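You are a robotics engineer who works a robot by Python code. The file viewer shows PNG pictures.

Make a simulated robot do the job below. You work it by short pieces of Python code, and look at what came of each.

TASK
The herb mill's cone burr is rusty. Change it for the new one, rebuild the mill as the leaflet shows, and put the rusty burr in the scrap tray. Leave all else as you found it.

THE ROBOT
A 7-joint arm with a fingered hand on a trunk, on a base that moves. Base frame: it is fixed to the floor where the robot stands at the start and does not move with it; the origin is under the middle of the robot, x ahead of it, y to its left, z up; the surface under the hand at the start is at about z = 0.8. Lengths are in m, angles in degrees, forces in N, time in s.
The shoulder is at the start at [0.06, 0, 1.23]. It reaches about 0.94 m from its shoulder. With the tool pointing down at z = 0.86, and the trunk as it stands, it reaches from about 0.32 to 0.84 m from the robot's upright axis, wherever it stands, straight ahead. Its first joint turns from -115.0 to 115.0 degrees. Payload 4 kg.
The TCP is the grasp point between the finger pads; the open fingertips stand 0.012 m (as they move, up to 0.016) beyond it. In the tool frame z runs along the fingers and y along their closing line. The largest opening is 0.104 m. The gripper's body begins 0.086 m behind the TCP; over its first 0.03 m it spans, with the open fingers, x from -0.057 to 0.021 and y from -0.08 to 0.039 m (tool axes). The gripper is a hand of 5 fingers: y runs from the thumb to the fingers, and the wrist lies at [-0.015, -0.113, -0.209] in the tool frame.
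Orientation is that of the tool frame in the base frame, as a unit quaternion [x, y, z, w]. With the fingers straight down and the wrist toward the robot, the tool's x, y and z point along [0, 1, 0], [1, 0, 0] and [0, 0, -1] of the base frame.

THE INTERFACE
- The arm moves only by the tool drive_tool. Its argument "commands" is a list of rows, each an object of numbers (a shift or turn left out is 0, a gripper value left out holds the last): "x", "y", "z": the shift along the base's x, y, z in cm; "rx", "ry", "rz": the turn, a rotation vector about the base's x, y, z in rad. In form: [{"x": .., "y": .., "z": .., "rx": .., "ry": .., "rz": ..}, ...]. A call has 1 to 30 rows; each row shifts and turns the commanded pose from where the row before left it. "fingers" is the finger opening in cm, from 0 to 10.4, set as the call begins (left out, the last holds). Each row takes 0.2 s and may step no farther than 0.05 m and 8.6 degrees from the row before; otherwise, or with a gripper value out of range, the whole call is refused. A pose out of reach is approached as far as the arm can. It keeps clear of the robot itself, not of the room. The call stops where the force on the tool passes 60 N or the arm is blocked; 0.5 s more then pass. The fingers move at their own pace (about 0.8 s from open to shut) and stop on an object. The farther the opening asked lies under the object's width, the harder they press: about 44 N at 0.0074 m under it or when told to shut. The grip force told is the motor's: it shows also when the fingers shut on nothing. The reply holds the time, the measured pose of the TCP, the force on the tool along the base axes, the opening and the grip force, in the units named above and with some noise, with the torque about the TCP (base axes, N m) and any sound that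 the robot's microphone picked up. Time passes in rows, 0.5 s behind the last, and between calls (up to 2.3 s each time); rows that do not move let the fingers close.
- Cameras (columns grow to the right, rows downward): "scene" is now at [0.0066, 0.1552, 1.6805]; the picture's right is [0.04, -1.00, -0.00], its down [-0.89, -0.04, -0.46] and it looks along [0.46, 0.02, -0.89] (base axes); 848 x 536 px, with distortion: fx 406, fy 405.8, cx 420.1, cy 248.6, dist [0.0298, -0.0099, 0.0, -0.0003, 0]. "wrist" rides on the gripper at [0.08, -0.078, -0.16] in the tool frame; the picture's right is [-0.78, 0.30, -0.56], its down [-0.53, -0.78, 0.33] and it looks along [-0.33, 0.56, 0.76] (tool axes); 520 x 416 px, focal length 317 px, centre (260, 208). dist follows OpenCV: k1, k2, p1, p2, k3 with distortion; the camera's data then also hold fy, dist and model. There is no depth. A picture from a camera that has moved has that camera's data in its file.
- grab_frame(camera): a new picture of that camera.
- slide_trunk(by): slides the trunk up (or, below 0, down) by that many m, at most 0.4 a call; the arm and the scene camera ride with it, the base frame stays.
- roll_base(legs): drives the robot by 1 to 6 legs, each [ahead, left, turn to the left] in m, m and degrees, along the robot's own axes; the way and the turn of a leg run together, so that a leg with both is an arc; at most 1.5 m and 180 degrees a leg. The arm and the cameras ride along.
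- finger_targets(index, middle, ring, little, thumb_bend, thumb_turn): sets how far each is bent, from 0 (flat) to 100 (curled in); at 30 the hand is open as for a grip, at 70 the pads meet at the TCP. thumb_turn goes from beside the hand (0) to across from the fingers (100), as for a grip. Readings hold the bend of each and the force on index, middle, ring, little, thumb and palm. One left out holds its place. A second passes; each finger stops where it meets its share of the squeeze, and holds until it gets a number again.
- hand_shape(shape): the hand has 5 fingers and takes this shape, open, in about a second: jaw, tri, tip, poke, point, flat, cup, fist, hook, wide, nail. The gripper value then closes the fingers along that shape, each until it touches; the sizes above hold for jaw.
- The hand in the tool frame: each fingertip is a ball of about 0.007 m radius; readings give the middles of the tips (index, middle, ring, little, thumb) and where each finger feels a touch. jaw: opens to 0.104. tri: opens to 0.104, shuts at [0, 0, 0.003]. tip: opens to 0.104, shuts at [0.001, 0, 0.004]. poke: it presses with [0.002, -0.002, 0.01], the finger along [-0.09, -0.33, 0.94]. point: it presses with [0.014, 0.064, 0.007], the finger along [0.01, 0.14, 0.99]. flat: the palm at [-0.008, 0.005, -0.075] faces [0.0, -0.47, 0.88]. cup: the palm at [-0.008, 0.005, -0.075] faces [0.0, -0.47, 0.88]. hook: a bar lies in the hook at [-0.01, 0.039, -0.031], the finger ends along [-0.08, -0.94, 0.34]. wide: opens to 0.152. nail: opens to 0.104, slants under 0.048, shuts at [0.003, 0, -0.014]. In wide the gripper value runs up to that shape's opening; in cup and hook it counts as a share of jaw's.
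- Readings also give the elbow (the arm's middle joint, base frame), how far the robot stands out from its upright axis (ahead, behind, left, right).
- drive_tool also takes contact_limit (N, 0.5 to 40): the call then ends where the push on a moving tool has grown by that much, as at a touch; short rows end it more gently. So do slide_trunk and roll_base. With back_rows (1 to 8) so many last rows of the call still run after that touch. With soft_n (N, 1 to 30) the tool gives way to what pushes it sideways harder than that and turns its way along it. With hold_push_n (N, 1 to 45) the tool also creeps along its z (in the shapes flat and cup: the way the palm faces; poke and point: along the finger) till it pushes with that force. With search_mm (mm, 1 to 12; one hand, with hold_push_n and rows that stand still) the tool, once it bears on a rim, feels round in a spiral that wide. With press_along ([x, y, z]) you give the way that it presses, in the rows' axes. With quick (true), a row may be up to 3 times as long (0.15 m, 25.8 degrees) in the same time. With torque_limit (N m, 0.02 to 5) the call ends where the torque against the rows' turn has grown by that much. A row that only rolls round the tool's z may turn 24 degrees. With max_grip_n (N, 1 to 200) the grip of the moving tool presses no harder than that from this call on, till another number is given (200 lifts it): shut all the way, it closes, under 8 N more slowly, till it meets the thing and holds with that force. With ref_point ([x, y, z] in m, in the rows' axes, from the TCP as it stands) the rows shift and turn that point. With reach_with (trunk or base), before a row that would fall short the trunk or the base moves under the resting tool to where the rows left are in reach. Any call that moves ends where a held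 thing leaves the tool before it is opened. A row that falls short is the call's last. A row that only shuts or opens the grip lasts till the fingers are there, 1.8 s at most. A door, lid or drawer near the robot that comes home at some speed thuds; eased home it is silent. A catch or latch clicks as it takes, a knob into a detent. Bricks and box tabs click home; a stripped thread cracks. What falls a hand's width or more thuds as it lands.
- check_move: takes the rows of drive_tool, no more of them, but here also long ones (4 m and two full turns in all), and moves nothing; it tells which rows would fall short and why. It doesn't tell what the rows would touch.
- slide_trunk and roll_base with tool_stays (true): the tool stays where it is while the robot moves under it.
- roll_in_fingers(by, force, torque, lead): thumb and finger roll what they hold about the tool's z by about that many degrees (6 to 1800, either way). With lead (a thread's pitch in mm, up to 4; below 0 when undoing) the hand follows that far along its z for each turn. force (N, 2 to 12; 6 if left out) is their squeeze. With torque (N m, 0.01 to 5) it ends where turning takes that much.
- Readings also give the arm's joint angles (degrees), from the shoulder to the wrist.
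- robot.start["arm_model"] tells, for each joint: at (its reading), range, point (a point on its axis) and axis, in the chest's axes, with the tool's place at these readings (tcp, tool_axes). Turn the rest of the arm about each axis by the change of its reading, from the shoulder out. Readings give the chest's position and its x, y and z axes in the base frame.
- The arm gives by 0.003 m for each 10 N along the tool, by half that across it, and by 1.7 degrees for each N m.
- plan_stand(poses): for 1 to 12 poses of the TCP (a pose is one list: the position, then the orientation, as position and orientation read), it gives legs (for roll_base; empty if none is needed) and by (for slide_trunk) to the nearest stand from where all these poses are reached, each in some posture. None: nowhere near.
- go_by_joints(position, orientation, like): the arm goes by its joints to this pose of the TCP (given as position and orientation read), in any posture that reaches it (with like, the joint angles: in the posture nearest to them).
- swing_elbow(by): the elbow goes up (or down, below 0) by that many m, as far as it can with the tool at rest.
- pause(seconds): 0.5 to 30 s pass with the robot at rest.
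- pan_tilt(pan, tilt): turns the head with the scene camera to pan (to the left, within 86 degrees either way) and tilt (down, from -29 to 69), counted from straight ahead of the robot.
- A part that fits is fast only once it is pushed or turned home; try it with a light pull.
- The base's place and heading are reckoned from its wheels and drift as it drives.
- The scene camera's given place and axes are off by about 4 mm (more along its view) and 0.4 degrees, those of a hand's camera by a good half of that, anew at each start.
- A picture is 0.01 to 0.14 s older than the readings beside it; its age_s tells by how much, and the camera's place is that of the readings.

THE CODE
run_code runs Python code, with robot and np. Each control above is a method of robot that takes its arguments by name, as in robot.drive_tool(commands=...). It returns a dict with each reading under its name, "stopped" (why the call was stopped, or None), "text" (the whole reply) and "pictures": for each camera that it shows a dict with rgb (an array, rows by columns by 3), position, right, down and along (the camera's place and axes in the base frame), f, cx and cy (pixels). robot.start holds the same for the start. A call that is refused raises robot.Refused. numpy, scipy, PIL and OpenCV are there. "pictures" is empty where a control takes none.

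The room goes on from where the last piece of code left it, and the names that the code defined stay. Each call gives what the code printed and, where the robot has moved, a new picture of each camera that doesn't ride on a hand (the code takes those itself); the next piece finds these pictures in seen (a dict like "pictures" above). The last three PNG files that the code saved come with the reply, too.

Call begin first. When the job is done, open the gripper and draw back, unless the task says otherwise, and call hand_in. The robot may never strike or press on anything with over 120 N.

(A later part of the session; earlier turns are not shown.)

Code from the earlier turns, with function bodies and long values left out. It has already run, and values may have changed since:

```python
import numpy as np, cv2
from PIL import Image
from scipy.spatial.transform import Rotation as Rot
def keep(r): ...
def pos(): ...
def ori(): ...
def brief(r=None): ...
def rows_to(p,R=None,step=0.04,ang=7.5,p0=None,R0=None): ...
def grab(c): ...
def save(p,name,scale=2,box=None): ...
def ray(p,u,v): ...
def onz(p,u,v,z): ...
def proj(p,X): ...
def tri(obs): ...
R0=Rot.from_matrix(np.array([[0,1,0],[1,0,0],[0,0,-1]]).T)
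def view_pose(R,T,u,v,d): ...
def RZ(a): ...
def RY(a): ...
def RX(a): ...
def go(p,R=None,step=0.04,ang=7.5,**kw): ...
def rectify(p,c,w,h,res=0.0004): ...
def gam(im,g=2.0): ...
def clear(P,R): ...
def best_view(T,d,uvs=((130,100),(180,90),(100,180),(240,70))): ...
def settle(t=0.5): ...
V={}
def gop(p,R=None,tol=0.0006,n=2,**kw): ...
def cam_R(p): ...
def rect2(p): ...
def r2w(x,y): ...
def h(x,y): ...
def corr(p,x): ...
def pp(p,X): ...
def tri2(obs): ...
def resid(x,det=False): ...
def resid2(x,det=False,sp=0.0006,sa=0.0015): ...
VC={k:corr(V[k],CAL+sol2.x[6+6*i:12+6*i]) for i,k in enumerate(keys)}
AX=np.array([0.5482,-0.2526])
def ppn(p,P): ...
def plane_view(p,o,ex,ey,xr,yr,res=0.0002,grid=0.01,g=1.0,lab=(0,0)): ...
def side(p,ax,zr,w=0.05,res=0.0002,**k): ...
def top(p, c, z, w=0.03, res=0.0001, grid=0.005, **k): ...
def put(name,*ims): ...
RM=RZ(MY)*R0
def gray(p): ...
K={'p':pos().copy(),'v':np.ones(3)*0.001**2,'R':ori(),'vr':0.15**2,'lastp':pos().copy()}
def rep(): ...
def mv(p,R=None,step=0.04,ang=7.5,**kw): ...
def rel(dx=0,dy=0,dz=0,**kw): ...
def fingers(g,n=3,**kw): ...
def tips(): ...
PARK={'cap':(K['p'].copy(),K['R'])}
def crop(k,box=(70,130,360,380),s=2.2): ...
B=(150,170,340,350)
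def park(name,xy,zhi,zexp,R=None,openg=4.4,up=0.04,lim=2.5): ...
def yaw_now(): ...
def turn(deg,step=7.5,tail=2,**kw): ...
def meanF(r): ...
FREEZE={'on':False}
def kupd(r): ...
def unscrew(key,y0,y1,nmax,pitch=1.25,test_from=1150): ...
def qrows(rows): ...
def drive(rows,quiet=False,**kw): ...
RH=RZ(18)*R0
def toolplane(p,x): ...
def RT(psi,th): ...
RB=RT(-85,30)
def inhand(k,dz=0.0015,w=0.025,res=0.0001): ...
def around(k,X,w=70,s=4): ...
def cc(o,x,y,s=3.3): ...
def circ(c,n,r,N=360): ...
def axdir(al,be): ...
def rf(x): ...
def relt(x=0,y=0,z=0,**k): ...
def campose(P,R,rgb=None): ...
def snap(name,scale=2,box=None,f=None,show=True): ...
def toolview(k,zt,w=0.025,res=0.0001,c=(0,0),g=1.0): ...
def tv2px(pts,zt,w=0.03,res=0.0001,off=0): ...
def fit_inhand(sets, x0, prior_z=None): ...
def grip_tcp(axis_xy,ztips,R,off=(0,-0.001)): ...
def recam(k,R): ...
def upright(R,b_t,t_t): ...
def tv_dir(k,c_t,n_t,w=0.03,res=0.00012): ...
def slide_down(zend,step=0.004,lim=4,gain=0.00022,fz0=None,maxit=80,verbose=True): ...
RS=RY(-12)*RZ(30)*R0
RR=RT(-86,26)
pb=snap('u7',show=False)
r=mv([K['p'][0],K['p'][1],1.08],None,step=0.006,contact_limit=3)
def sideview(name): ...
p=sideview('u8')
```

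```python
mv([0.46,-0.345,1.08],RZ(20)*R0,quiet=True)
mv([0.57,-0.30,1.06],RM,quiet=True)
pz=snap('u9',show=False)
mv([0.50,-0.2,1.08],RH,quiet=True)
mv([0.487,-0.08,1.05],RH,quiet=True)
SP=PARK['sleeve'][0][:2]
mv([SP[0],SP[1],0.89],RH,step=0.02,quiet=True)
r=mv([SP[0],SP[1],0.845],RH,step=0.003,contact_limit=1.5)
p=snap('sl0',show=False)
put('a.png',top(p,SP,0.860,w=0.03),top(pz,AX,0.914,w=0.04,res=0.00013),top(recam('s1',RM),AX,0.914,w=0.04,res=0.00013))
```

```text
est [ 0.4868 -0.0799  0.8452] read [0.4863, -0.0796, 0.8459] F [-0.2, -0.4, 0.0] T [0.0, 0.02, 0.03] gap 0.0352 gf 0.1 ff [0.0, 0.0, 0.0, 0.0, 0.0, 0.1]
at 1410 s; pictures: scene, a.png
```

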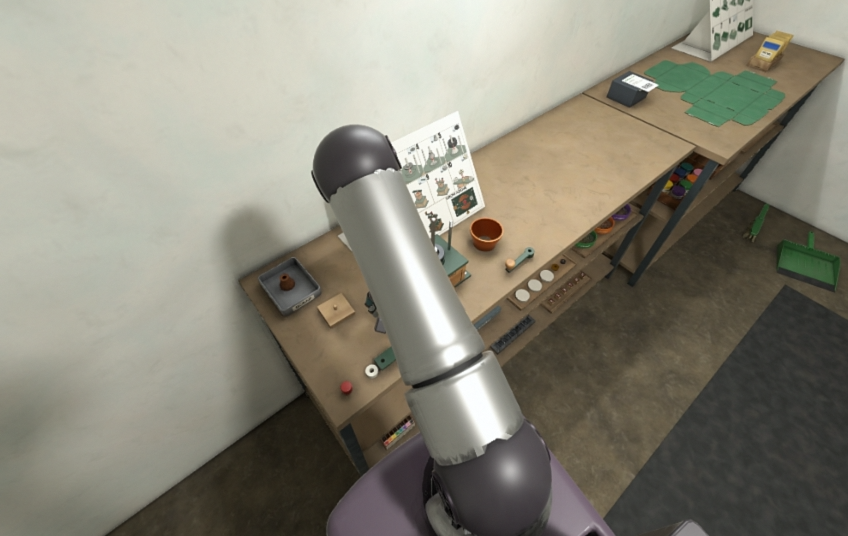

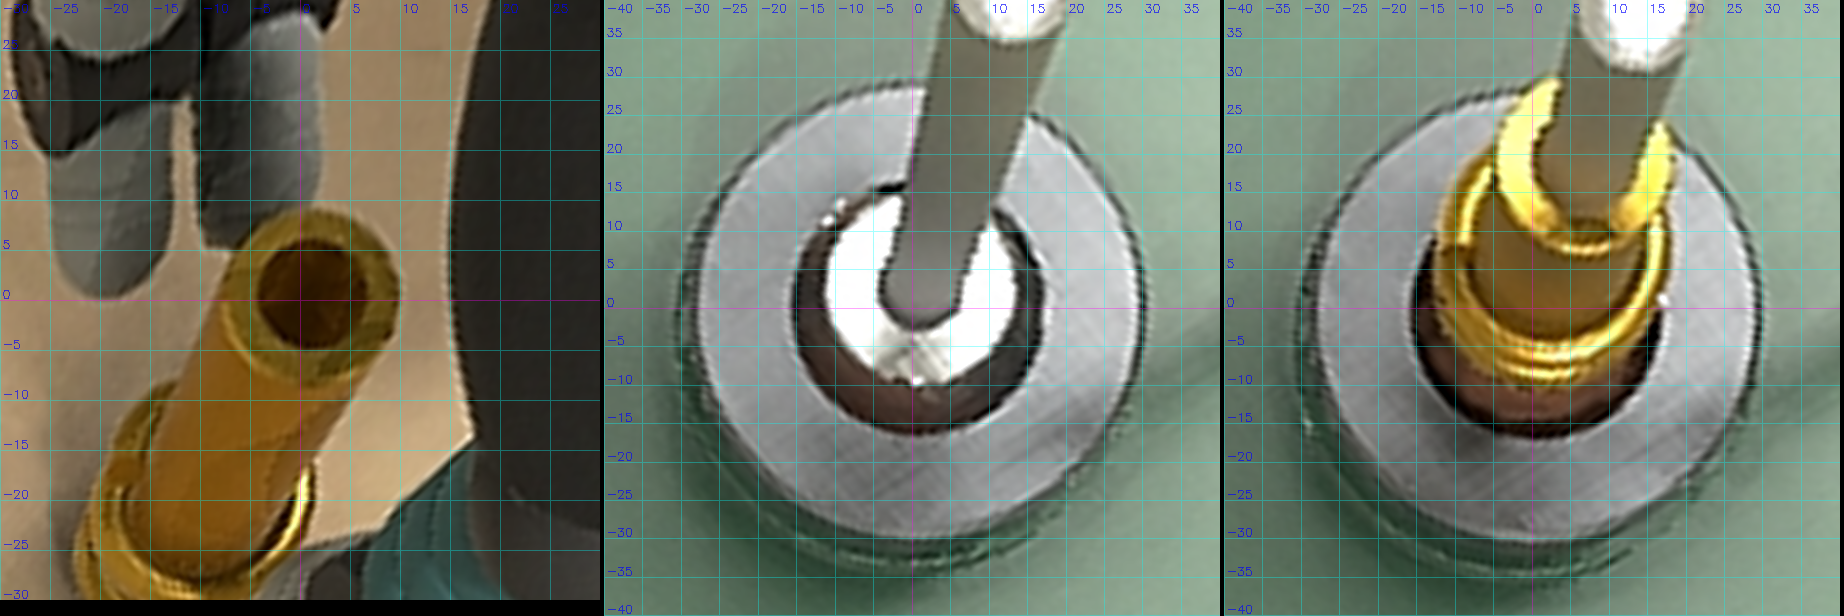

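```python
relt(-0.0006,0.0015,0,quiet=True)
snap('sl1',show=False)
r=fingers(0,n=8,max_grip_n=8); print(r['touch'],r['fingertips'])
snap('sl2',show=False)
r=rel(dz=0.012,step=0.001,contact_limit=4)
snap('sl3',show=False)
put('a.png',*[toolview(k,-0.015,w=0.02,res=0.0001) for k in('sl1','sl2','sl3')])
put('b.png',*[toolview(k,0.03,w=0.02,res=0.0001) for k in('sl1','sl2','sl3')])
```

```text
est [ 0.4884 -0.08    0.8452] read [0.4881, -0.08, 0.845] F [-0.03, -0.08, -0.19] T [0.0, -0.01, 0.0] gap 0.0102 gf 5.7 ff [2.6, 3.9, 0.1, 0.0, 5.3, 0.1] 
[[0.0054, 0.007, 0.0034], [-0.0059, 0.0067, 0.004], None, None, [-0.0002, -0.0093, 0.0034]] [[0.0086, 0.0103, 0.0031], [-0.0085, 0.012, 0.0041], [-0.0249, -0.0059, -0.0643], [-0.0362, -0.006, -0.0692], [-0.0002, -0.0132, 0.0034]]
est [ 0.4884 -0.08    0.8573] read [0.4887, -0.0799, 0.8581] F [1.1, 0.8, -0.4] T [-0.01, 0.01, -0.01] gap 0.0093 gf 8.0 ff [2.9, 4.7, 0.0, 0.1, 6.8, 0.0]
at 1417 s; pictures: scene, a.png, b.png
```

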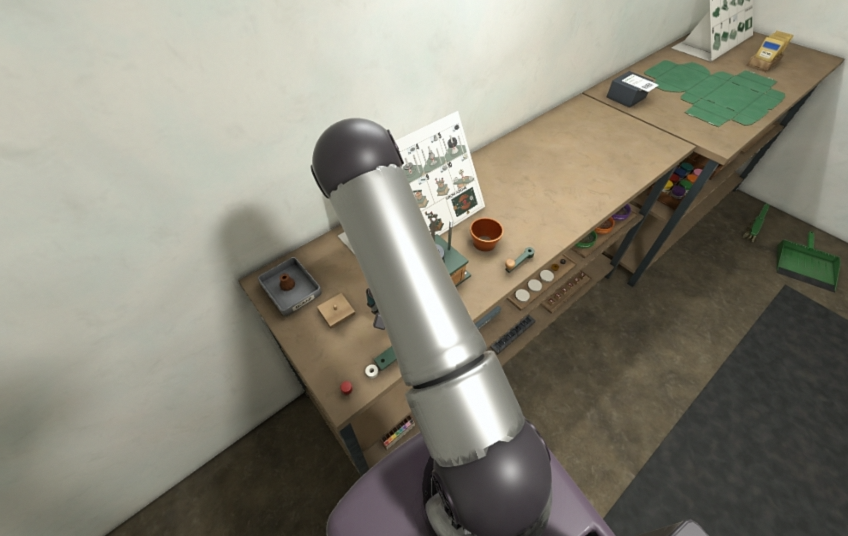

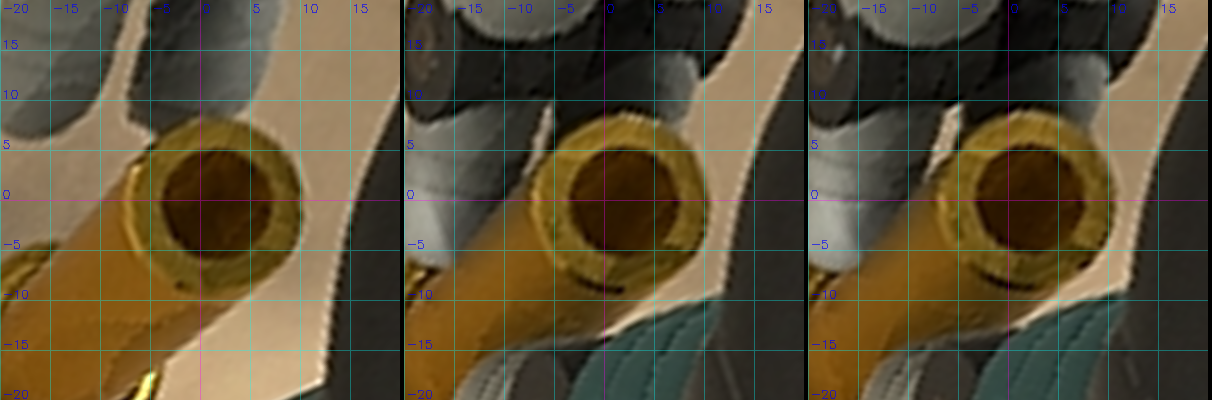

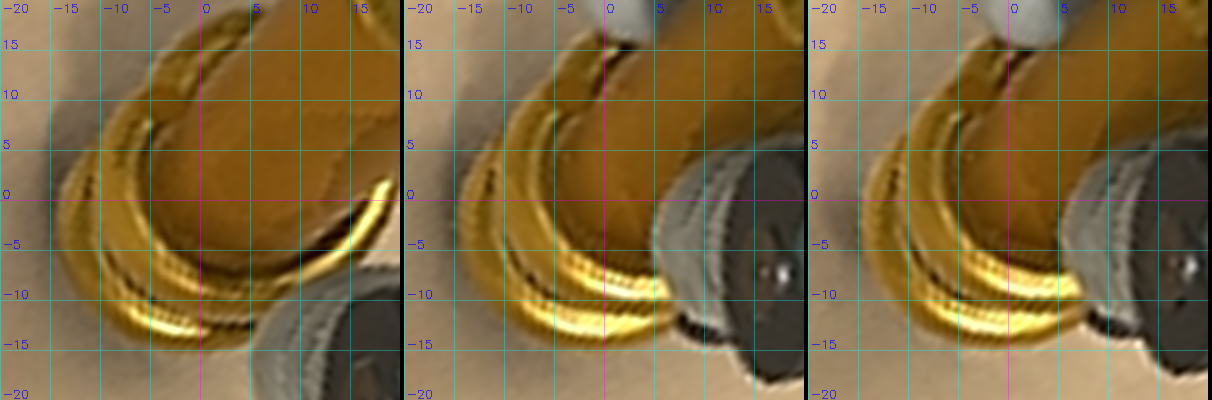

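```python
AXV=AX+np.array([-0.0002,-0.0004])
off=RH.apply([-0.0005,-0.0008,0])
tg=AXV-off[:2]
mv([K['p'][0],K['p'][1],1.115],RH,step=0.02,quiet=True)
mv([tg[0],tg[1],1.115],RH,step=0.02,quiet=True)
mv([tg[0],tg[1],1.108],RH,step=0.002)
p=snap('sl4',show=False)
put('a.png',top(p,AX,1.0318,w=0.02),toolview('sl4',-0.015,w=0.02),toolview('sl4',0.03,w=0.02))
```

```text
est [ 0.5485 -0.2523  1.1077] read [0.5478, -0.2523, 1.1066] F [0.4, 0.1, -0.3] T [-0.01, -0.01, 0.03] gap 0.0095 gf 7.9 ff [3.0, 5.3, 0.0, 0.1, 6.9, 0.0]
at 1425 s; pictures: scene, a.png
```

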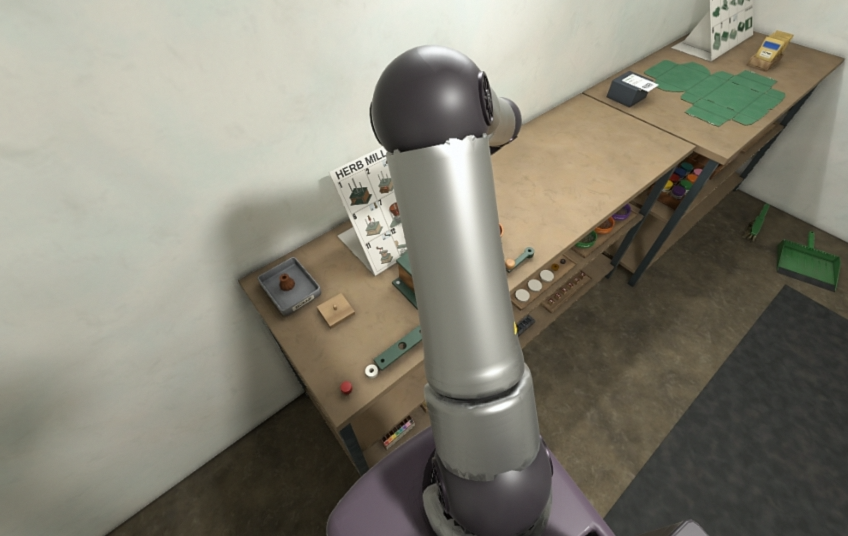

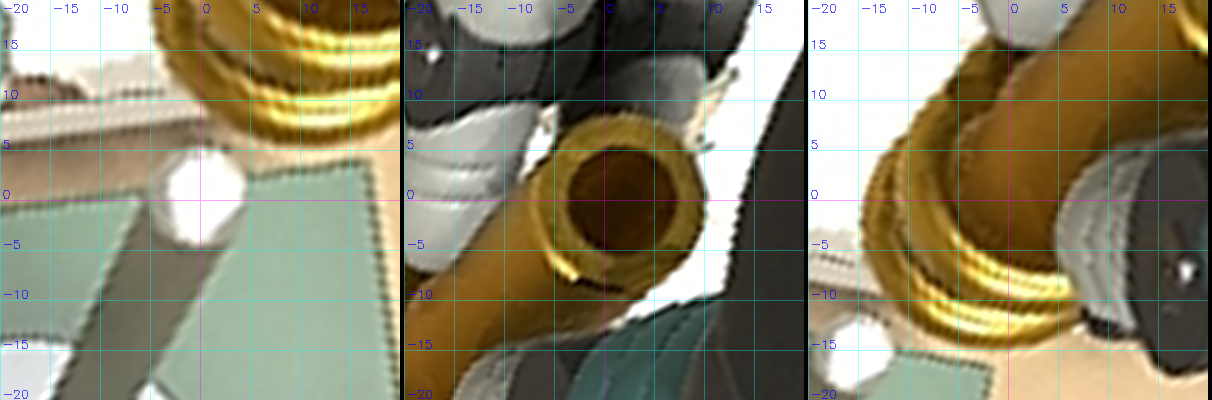

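```python
rel(dx=0.0005,quiet=True)
mv([K['p'][0],K['p'][1],1.082],RH,step=0.004,quiet=True)
FREEZE['on']=True
drive([{},{},{}],quiet=True)
print(slide_down(1.062,step=0.003,lim=2.5,fz0=1.5))
p=snap('sl5',show=False)
put('a.png',toolview('sl5',-0.015,w=0.02),toolview('sl5',0.03,w=0.02),crop('sl5',B))
```

```text
[ 0.5492 -0.2521  1.0789] 1.0791 [-0.11  0.27 -0.73] [2.8, 5.9, 0.0, 0.0, 7.1, 0.1] 
[ 0.5492 -0.2521  1.0759] 1.0756 [-0.4   0.23 -0.79] [3.2, 5.2, 0.0, 0.0, 7.0, 0.0] 
[ 0.5492 -0.2521  1.0729] 1.0736 [-0.25 -0.21 -1.25] [3.1, 5.2, 0.0, 0.0, 7.0, 0.1] 
[ 0.5492 -0.2521  1.0699] 1.07 [-0.67  0.   -0.94] [2.9, 5.6, 0.0, 0.1, 7.1, 0.1] 
[ 0.5492 -0.2521  1.0669] 1.0676 [ 0.34  0.1  -0.94] [2.8, 6.0, 0.0, 0.1, 7.3, 0.1] 
[ 0.5492 -0.2521  1.0639] 1.064 [-0.36  0.46 -1.15] [3.0, 5.8, 0.0, 0.1, 7.2, 0.0] 
[ 0.5492 -0.2521  1.062 ] 1.0615 [-0.34 -0.07 -0.68] [3.0, 5.6, 0.0, 0.0, 7.1, 0.0] 
end
at 1439 s; pictures: scene, a.png
```

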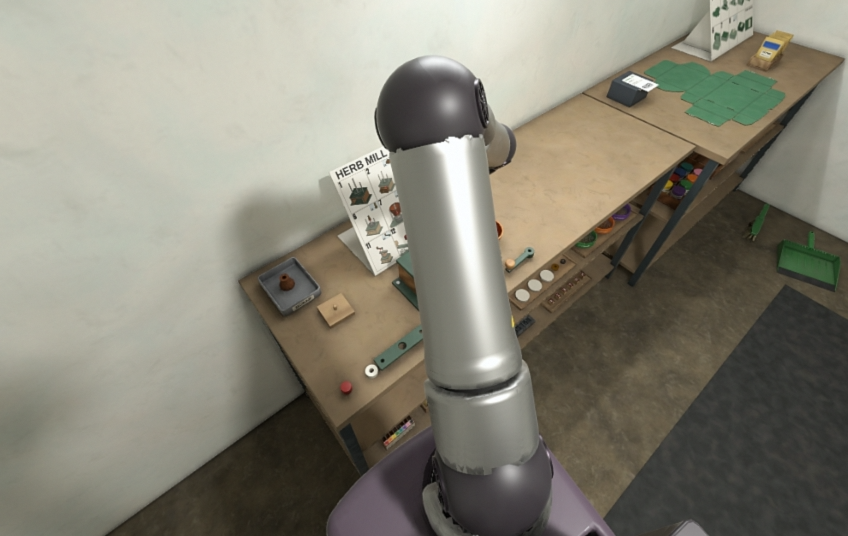

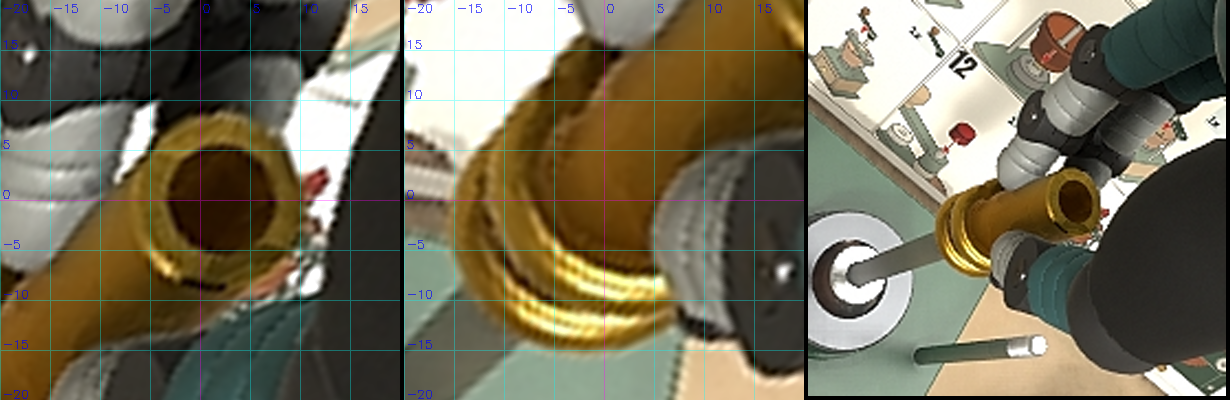

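```python
res_=slide_down(0.979,step=0.008,lim=4,fz0=2,verbose=False); print(res_); rep()
r=mv([K['p'][0],K['p'][1],0.966],None,step=0.001,contact_limit=3)
FREEZE['on']=False
snap('sl6',show=False)
fingers(3.4,n=3)
p=snap('sl7',show=False)
mv([K['p'][0],K['p'][1],1.07],None,step=0.01,quiet=True)
put('a.png',top(p,AX,0.9865,w=0.02),top(recam('s2',RH),AX,0.9865,w=0.02),crop('sl7',B))
```

```text
end
est [ 0.5488 -0.2512  0.979 ] read [0.5474, -0.2519, 0.9797] F [-0.15, 0.21, -0.8] T [-0.02, -0.01, 0.0] gap 0.0091 gf 8.3 ff [3.2, 4.8, 0.1, 0.0, 6.6, 0.0] 
est [ 0.5488 -0.2512  0.9725] read [0.5484, -0.2508, 0.9725] F [0.8, -0.2, 1.1] T [-0.03, -0.02, 0.0] gap 0.0078 gf 8.3 ff [5.9, 8.0, 0.0, 0.0, 7.6, 0.0] STOP stopped in row 12: the force on the tool changed by as much as was asked; the commanded pose now lies on the row's line, as far along as the tool got
est [ 0.5486 -0.251   0.9723] read [0.5482, -0.2506, 0.9721] F [0.3, -0.07, 0.4] T [0.0, 0.0, 0.0] gap 0.0344 gf 0.1 ff [0.1, 0.1, 0.0, 0.1, 0.1, 0.0]
at 1469 s; pictures: scene, a.png
```

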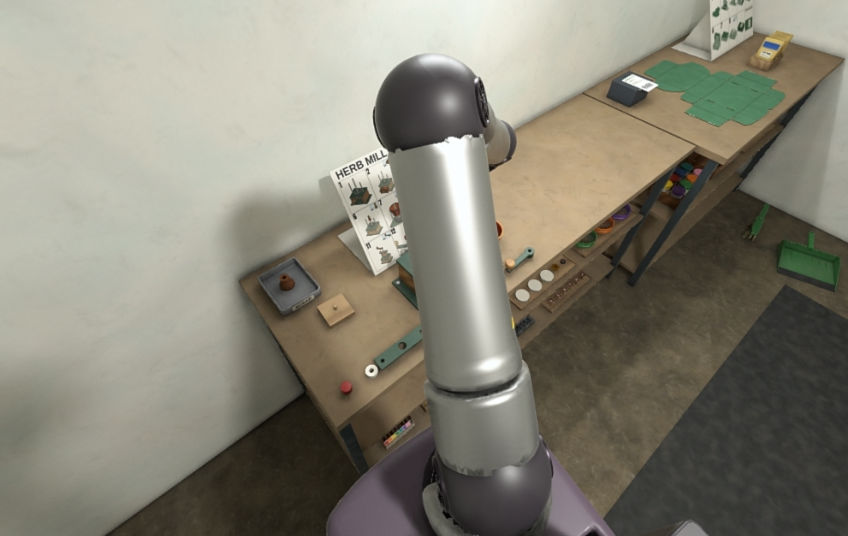

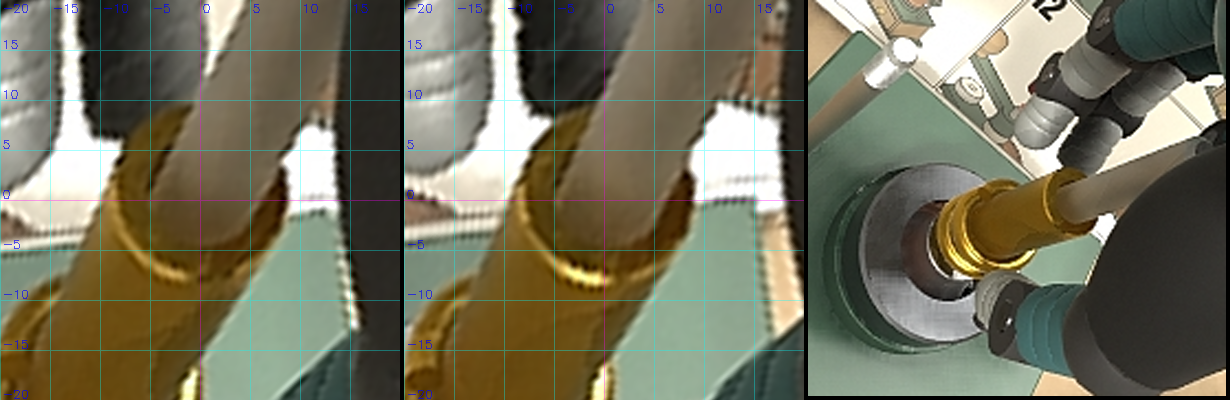

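```python
HP=PARK['hopper'][0][:2]
mv([HP[0],HP[1],1.07],RH,quiet=True)
fingers(10.4,n=4,quiet=True)
mv([HP[0],HP[1],0.90],RH,step=0.02,quiet=True)
p=snap('hp0',show=False)
put('a.png',top(p,HP,0.857,w=0.06,res=0.00015,grid=0.01))
```

```text
at 1480 s; pictures: scene, a.png
```

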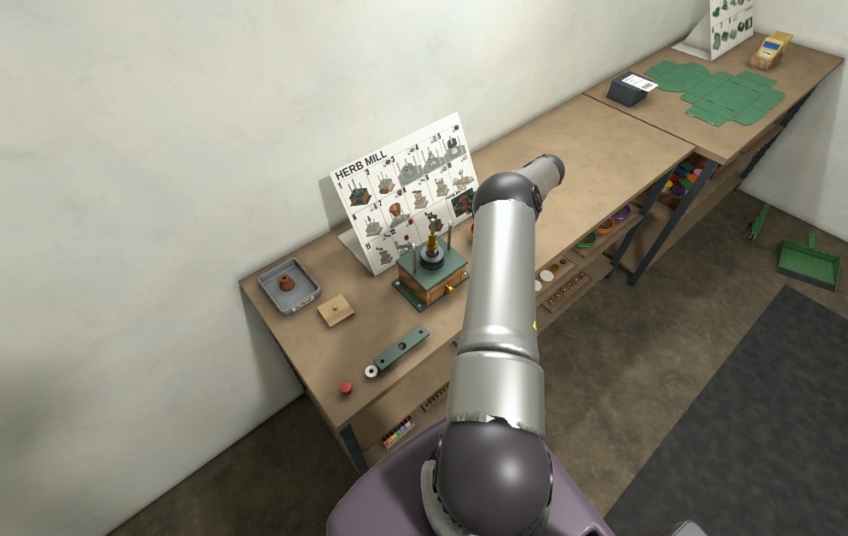

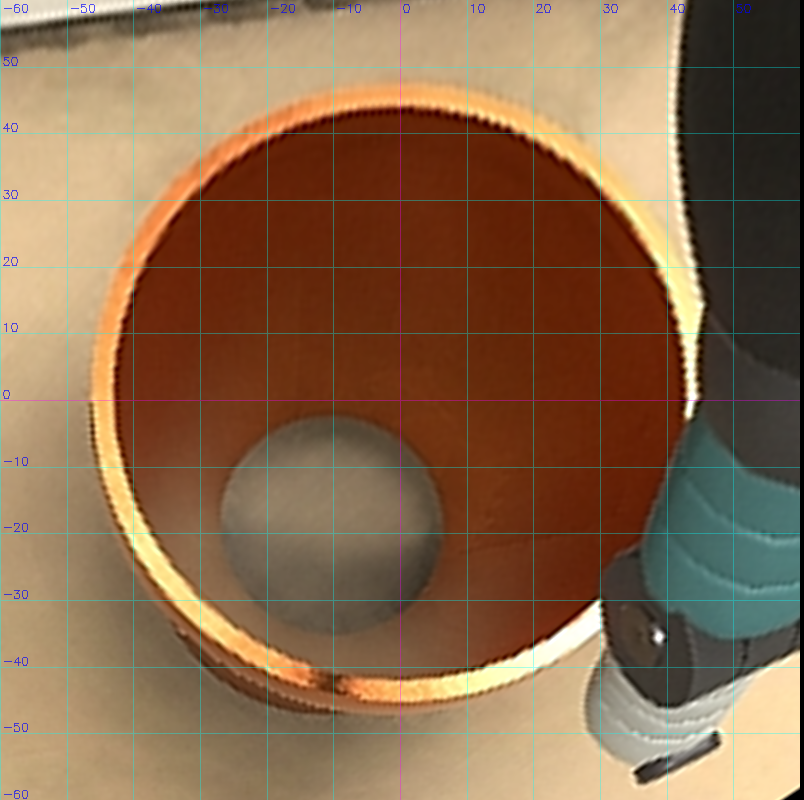

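```python
r=mv([HP[0]+0.0005,HP[1],0.8555],RH,step=0.003,contact_limit=2.5)
snap('hp1',show=False)
r=fingers(0,n=6,max_grip_n=12); print(r['touch'],r['fingertips'])
snap('hp2',show=False)
r=rel(dz=0.015,step=0.001,contact_limit=4)
snap('hp3',show=False)
mv([K['p'][0],K['p'][1],1.11],RH,step=0.015,quiet=True)
mv([AXV[0],AXV[1],1.11],RH,step=0.015,quiet=True)
snap('hp4',show=False)
put('a.png',*[toolview(k,-0.002,w=0.055,res=0.00025) for k in('hp1','hp3','hp4')])
put('b.png',*[toolview(k,0.0505,w=0.03,res=0.00014) for k in('hp1','hp3','hp4')])
```

```text
est [ 0.5784 -0.4554  0.8552] read [0.5785, -0.4566, 0.8539] F [-0.4, 0.2, 0.3] T [0.0, 0.0, 0.01] gap 0.0964 gf 0.0 ff [0.0, 0.0, 0.0, 0.0, 0.0, 0.0] 
est [ 0.5784 -0.4554  0.8552] read [0.5785, -0.4567, 0.854] F [-0.27, -0.04, 0.04] T [0.02, 0.03, 0.03] gap 0.082 gf 12.0 ff [7.2, 4.8, 0.0, 0.1, 12.5, 0.0] 
[[0.0092, 0.0446, 0.0023], [-0.0068, 0.0459, 0.0038], None, None, [-0.0008, -0.0438, 0.0013]] [[0.0091, 0.0504, 0.0041], [-0.009, 0.0497, 0.0042], [-0.0247, -0.0058, -0.0629], [-0.0361, -0.0083, -0.0696], [-0.0001, -0.0483, 0.0031]]
est [ 0.5784 -0.4554  0.8702] read [0.578, -0.4555, 0.8704] F [-0.6, 0.0, -1.9] T [-0.02, -0.02, -0.01] gap 0.0795 gf 12.1 ff [7.7, 5.2, 0.0, 0.0, 12.6, 0.0]
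at 1501 s; pictures: scene, a.png, b.png
```

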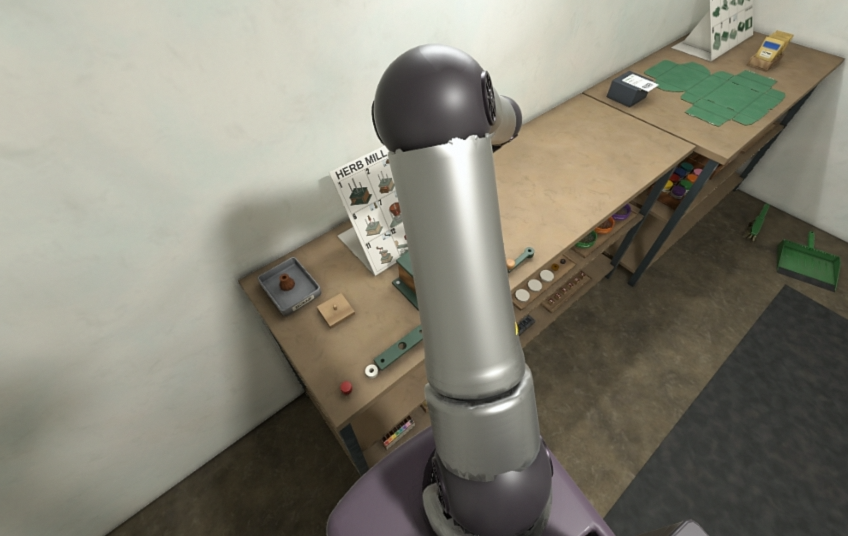

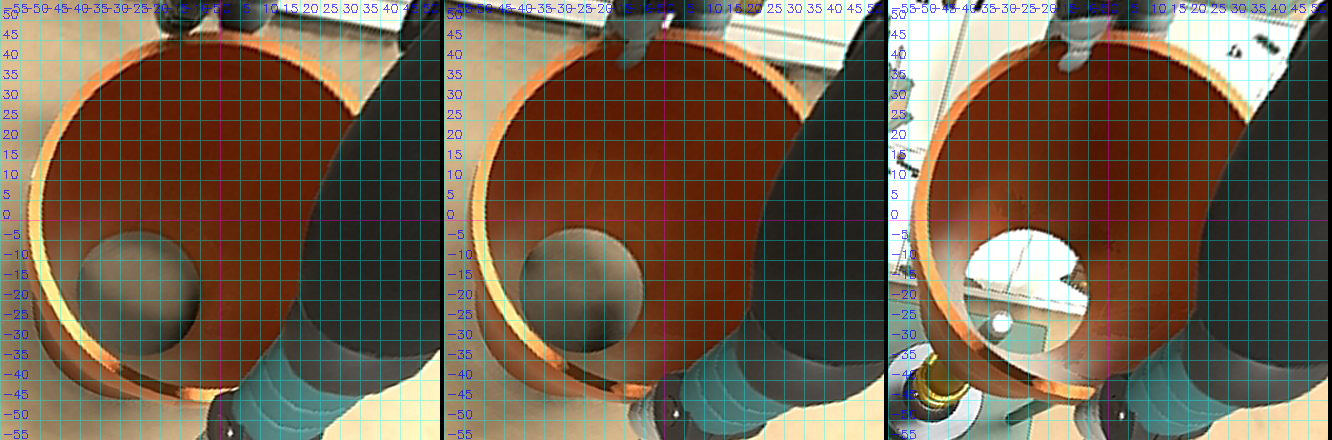

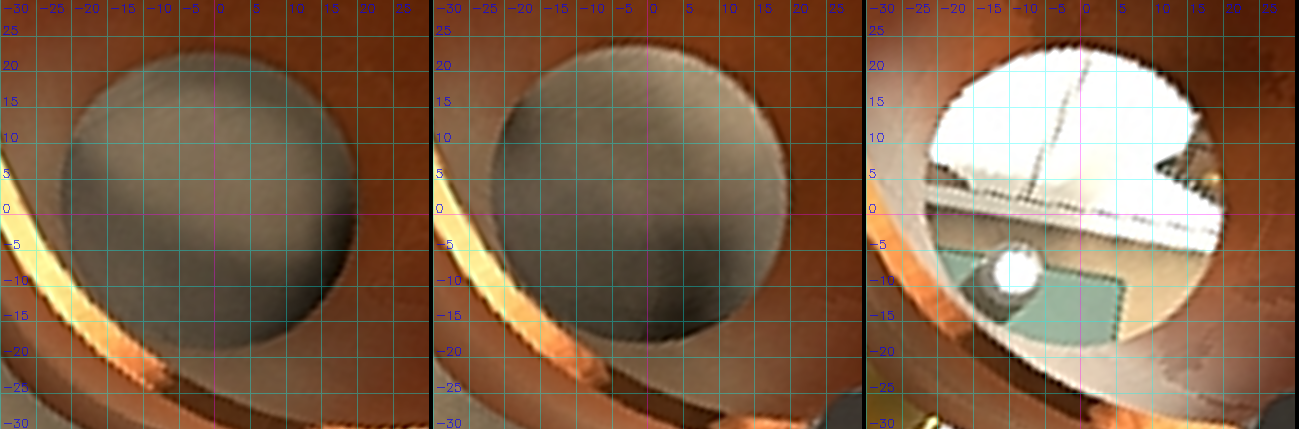

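```python
off=RH.apply([0.0012,0.002,0]); tg=AXV-off[:2]
mv([tg[0],tg[1],1.10],RH,step=0.004,quiet=True)
r=mv([tg[0],tg[1],1.03],RH,step=0.004,contact_limit=3)
if not r['stopped']: r=mv([tg[0],tg[1],0.973],RH,step=0.004,contact_limit=3)
p=snap('hp5',show=False)
recam('h5',RH); recam('h4',RH)
put('a.png',top(p,AX,0.918,w=0.04,res=0.00013),top(VC['h5'],AX,0.918,w=0.04,res=0.00013))
```

```text
est [ 0.5466 -0.2548  1.03  ] read [0.5471, -0.2553, 1.0302] F [0.2, -0.9, -1.8] T [0.0, -0.01, 0.02] gap 0.0789 gf 11.6 ff [7.7, 5.5, 0.1, 0.1, 12.9, 0.1] 
est [ 0.5466 -0.2548  0.9731] read [0.5473, -0.2551, 0.9732] F [0.4, 0.7, -0.9] T [-0.03, -0.02, 0.02] gap 0.0825 gf 11.8 ff [7.2, 4.5, 0.0, 0.0, 11.7, 0.0]
at 1510 s; pictures: scene, a.png
```

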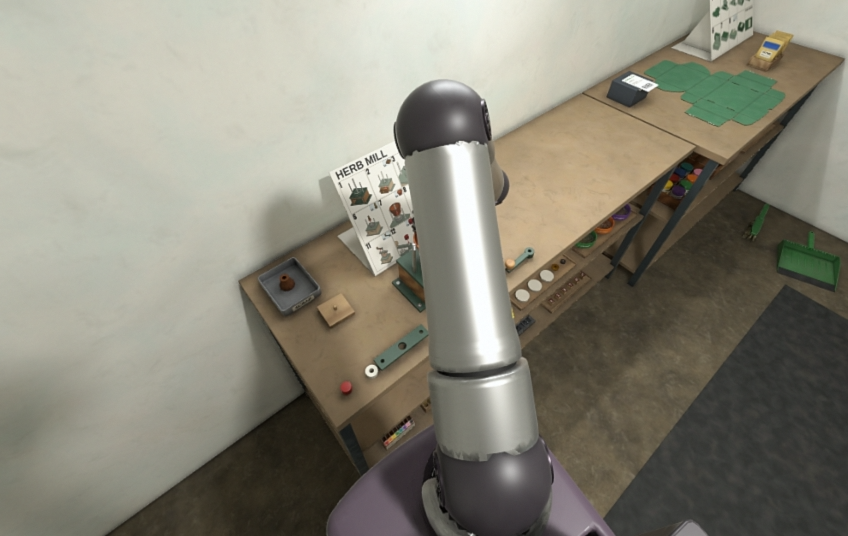

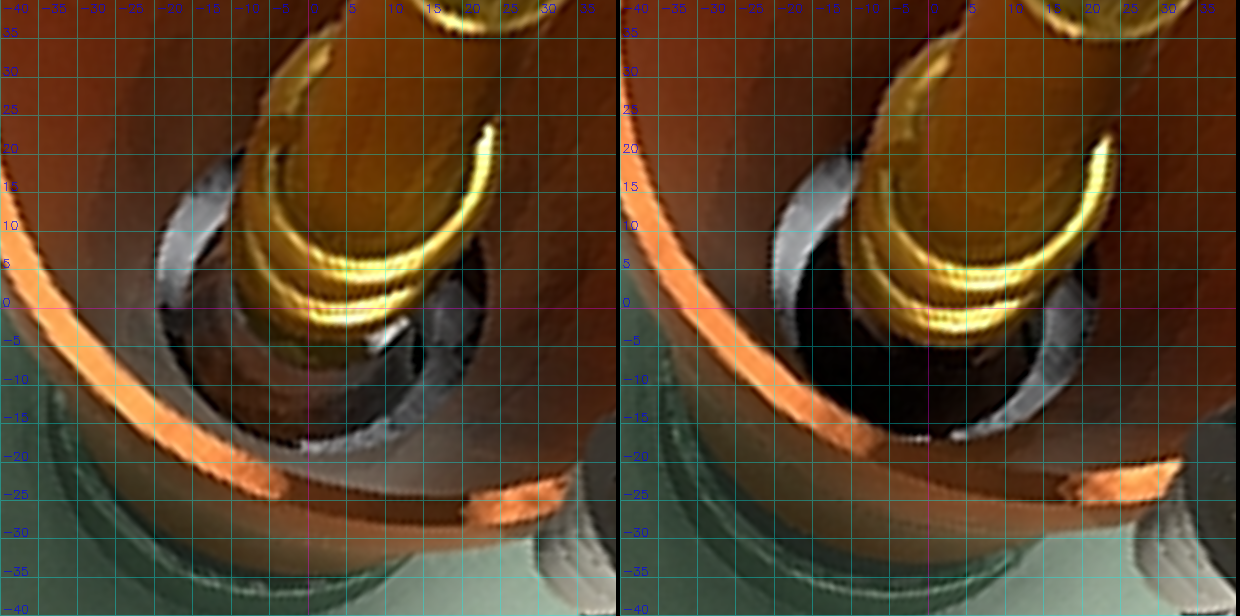

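```python
rel(dx=0.002,dy=0.0006,step=0.001,contact_limit=3)
p=snap('hp6',show=False)
put('a.png',top(p,AX,0.918,w=0.04,res=0.00013),top(VC['h5'],AX,0.918,w=0.04,res=0.00013))
put('b.png',*[toolview(k,0.0505,w=0.03,res=0.00014) for k in('hp4','hp6','h5')])
```

```text
est [ 0.5487 -0.2542  0.9732] read [0.5492, -0.2545, 0.9738] F [0.2, 0.3, -1.0] T [-0.02, 0.0, 0.03] gap 0.0825 gf 12.3 ff [7.3, 4.7, 0.0, 0.0, 11.8, 0.0]
at 1511 s; pictures: scene, a.png, b.png
```

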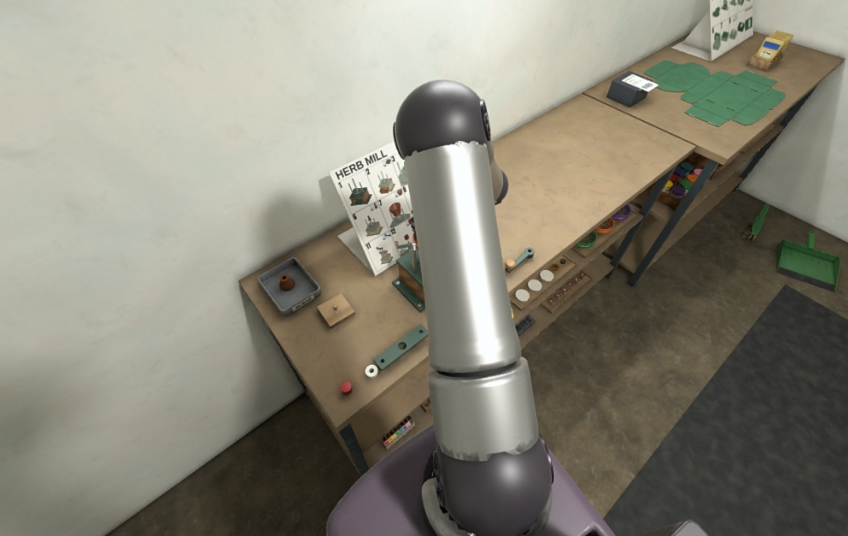

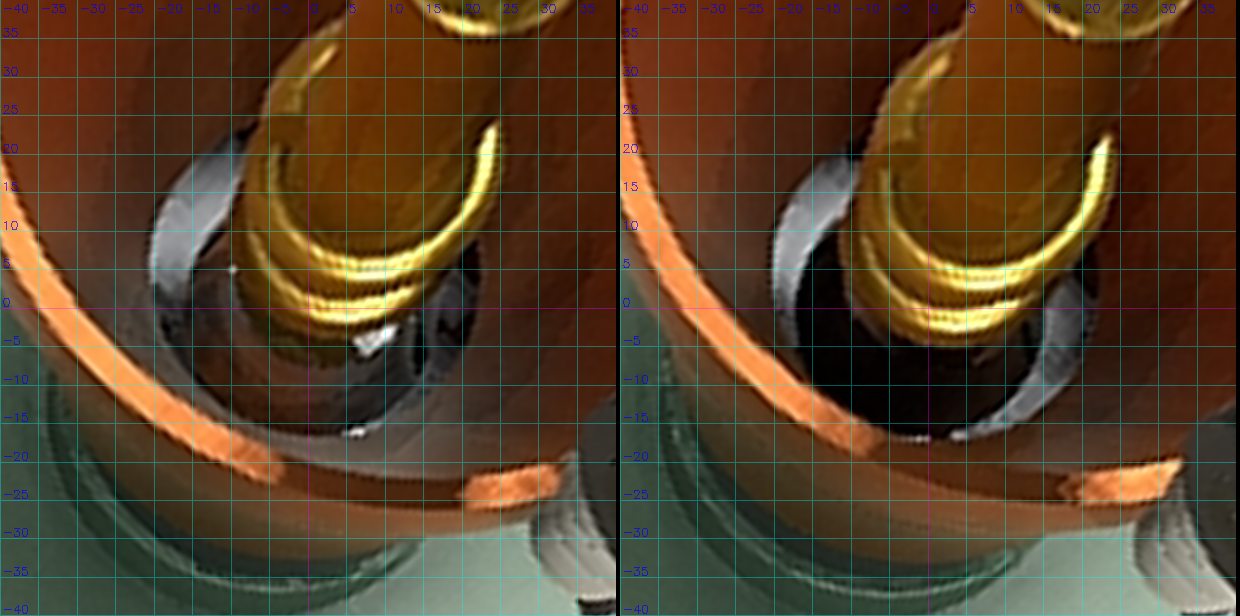

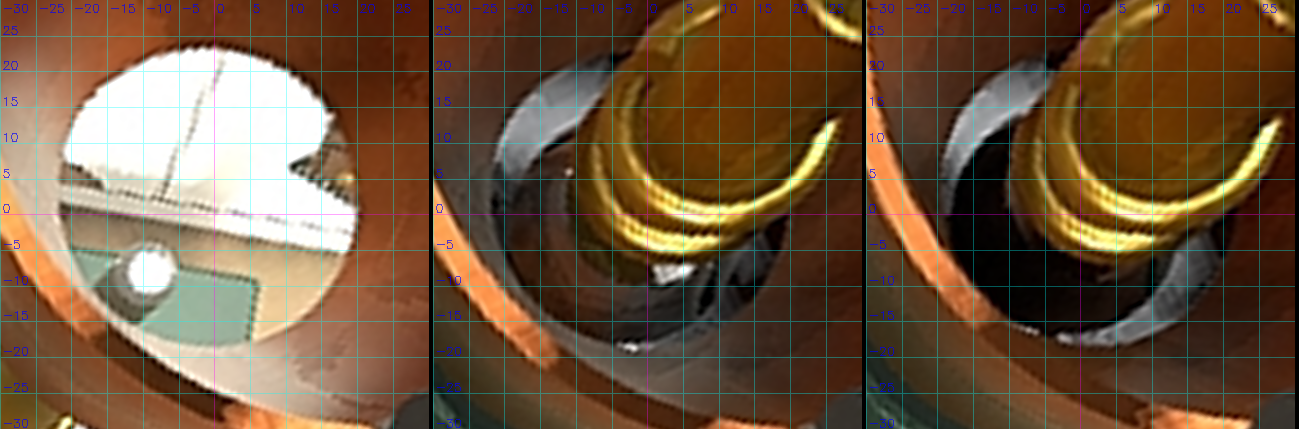

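```python
rel(dx=-0.0004,dy=-0.0003,quiet=True)
r=mv([K['p'][0],K['p'][1],0.961],None,step=0.001,contact_limit=3)
r=drive([dict(z=-0.05),{},{},{}]); print(r['touch'])
snap('hp7',show=False)
drive([dict(z=0.04)],quiet=True)
fingers(0,n=3,max_grip_n=3,quiet=True)
fingers(10.4,n=4)
p=snap('hp8',show=False)
recam('h3',RH)
put('a.png',top(p,AX,0.967,w=0.06,res=0.0002,grid=0.01),top(VC['h3'],AX,0.967,w=0.06,res=0.0002,grid=0.01))
mv([K['p'][0],K['p'][1],1.07],None,step=0.005,contact_limit=3)
fingers(3.5,quiet=True)
mv([0.44,-0.34,1.07],RZ(25)*R0,quiet=True)
RS2=RY(-15)*RZ(30)*R0
mv([0.44,-0.34,0.95],RS2,quiet=True)
p1=snap('hp9',show=False)
put('b.png',side(p1,AX,(0.855,1.0),0.065),side(recam('h1',RS2),AX,(0.855,1.0),0.065))
```

```text
est [ 0.5483 -0.2545  0.9668] read [0.5483, -0.254, 0.9668] F [-1.0, -0.3, 0.4] T [-0.01, 0.04, -0.01] gap 0.0821 gf 12.1 ff [7.1, 5.0, 0.1, 0.0, 12.2, 0.0] STOP stopped in row 11: the force on the tool changed by as much as was asked; the commanded pose now lies on the row's line, as far along as the tool got
est [ 0.5483 -0.2545  0.9663] read [0.5483, -0.2539, 0.9668] F [-0.96, -0.56, 0.07] T [-0.02, -0.02, 0.03] gap 0.0821 gf 11.7 ff [7.1, 4.8, 0.1, 0.1, 12.2, 0.0] 
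[[0.0077, 0.0456, 0.0018], [-0.0062, 0.0446, 0.0041], None, None, [-0.0003, -0.0425, 0.0009]]
est [ 0.5483 -0.2545  0.9663] read [0.5484, -0.2537, 0.9661] F [-0.14, -0.06, 0.01] T [0.02, 0.01, -0.01] gap 0.1017 gf 0.1 ff [0.1, 0.0, 0.0, 0.0, 0.1, 0.0] 
est [ 0.5482 -0.2545  1.0703] read [0.5478, -0.2547, 1.0711] F [0.7, -1.0, 0.3] T [0.01, -0.01, -0.02] gap 0.1017 gf 0.1 ff [0.0, 0.1, 0.0, 0.0, 0.0, 0.0]
at 1530 s; pictures: scene, a.png, b.png
```

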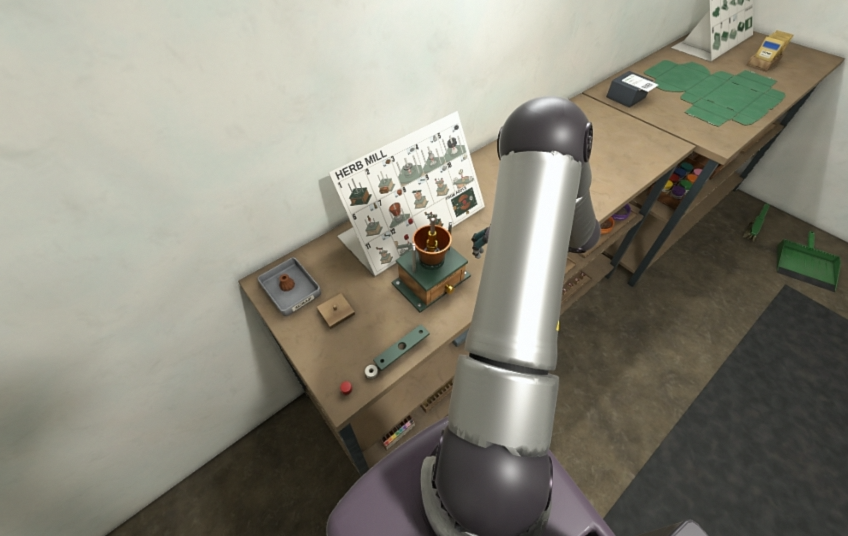

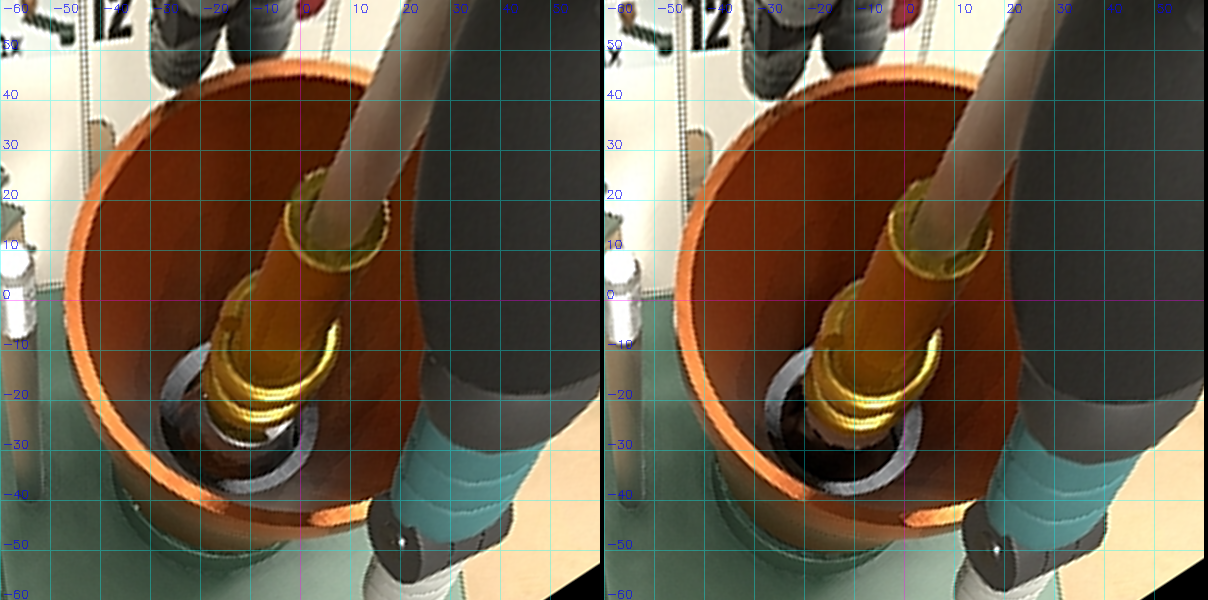

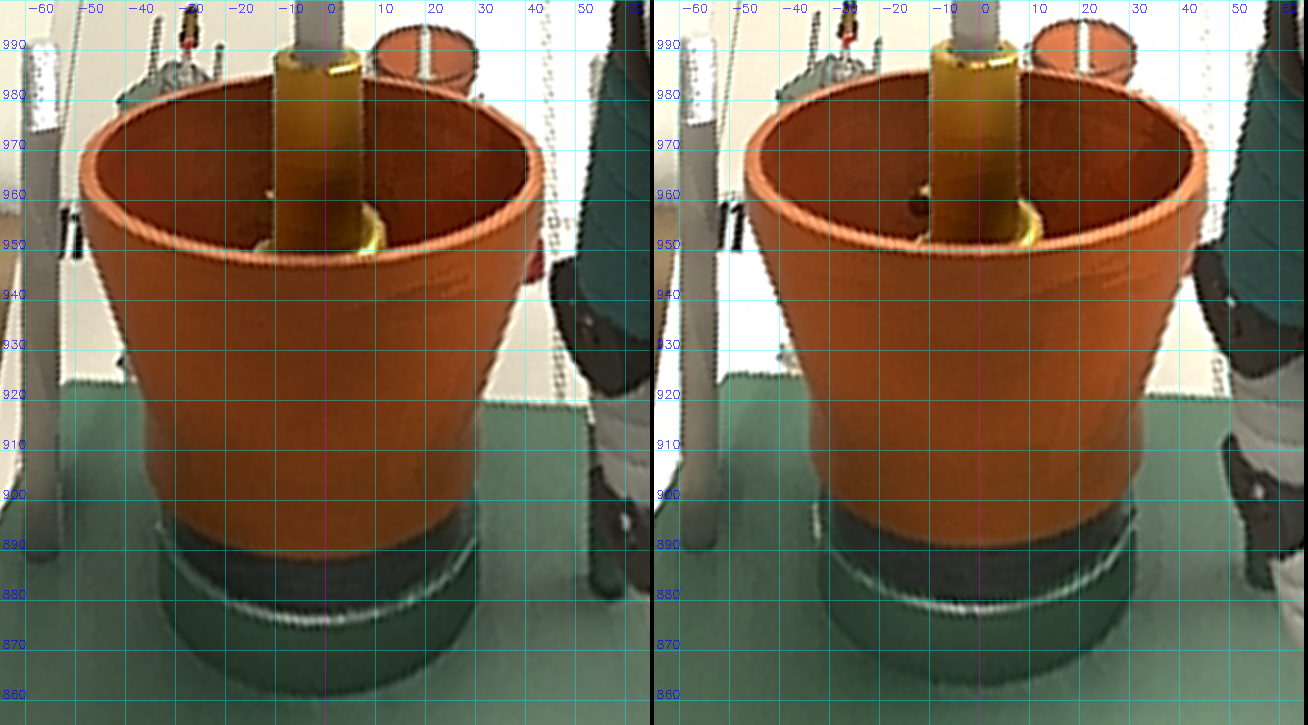

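```python
mv([0.44,-0.34,1.07],RM,quiet=True)
BP=PARK['bridge'][0]
mv([BP[0],BP[1],1.05],RM,quiet=True)
fingers(4.8,quiet=True)
mv([BP[0],BP[1],0.86],RM,step=0.02,quiet=True)
r=mv([BP[0],BP[1],0.8215],RM,step=0.003,contact_limit=2)
snap('br0',show=False)
def bview(k,zt=0.0):
    q=campose(np.zeros(3),Rot.identity(),V[k]['rgb'])
    return plane_view(q,[0,0,zt],[-1,0,0],[0,1,0],(-0.075,0.03),(-0.03,0.03),0.0001,0.005)
Image.fromarray(np.vstack([bview('br0'),bview('b4')])).save('a.png')
```

```text
est [ 0.4127 -0.0832  0.8212] read [0.4124, -0.0825, 0.8196] F [-0.4, 1.0, -0.5] T [-0.02, -0.03, 0.03] gap 0.0471 gf 0.1 ff [0.2, 0.0, 0.0, 0.0, 0.1, 0.1]
at 1541 s; pictures: scene, a.png
```

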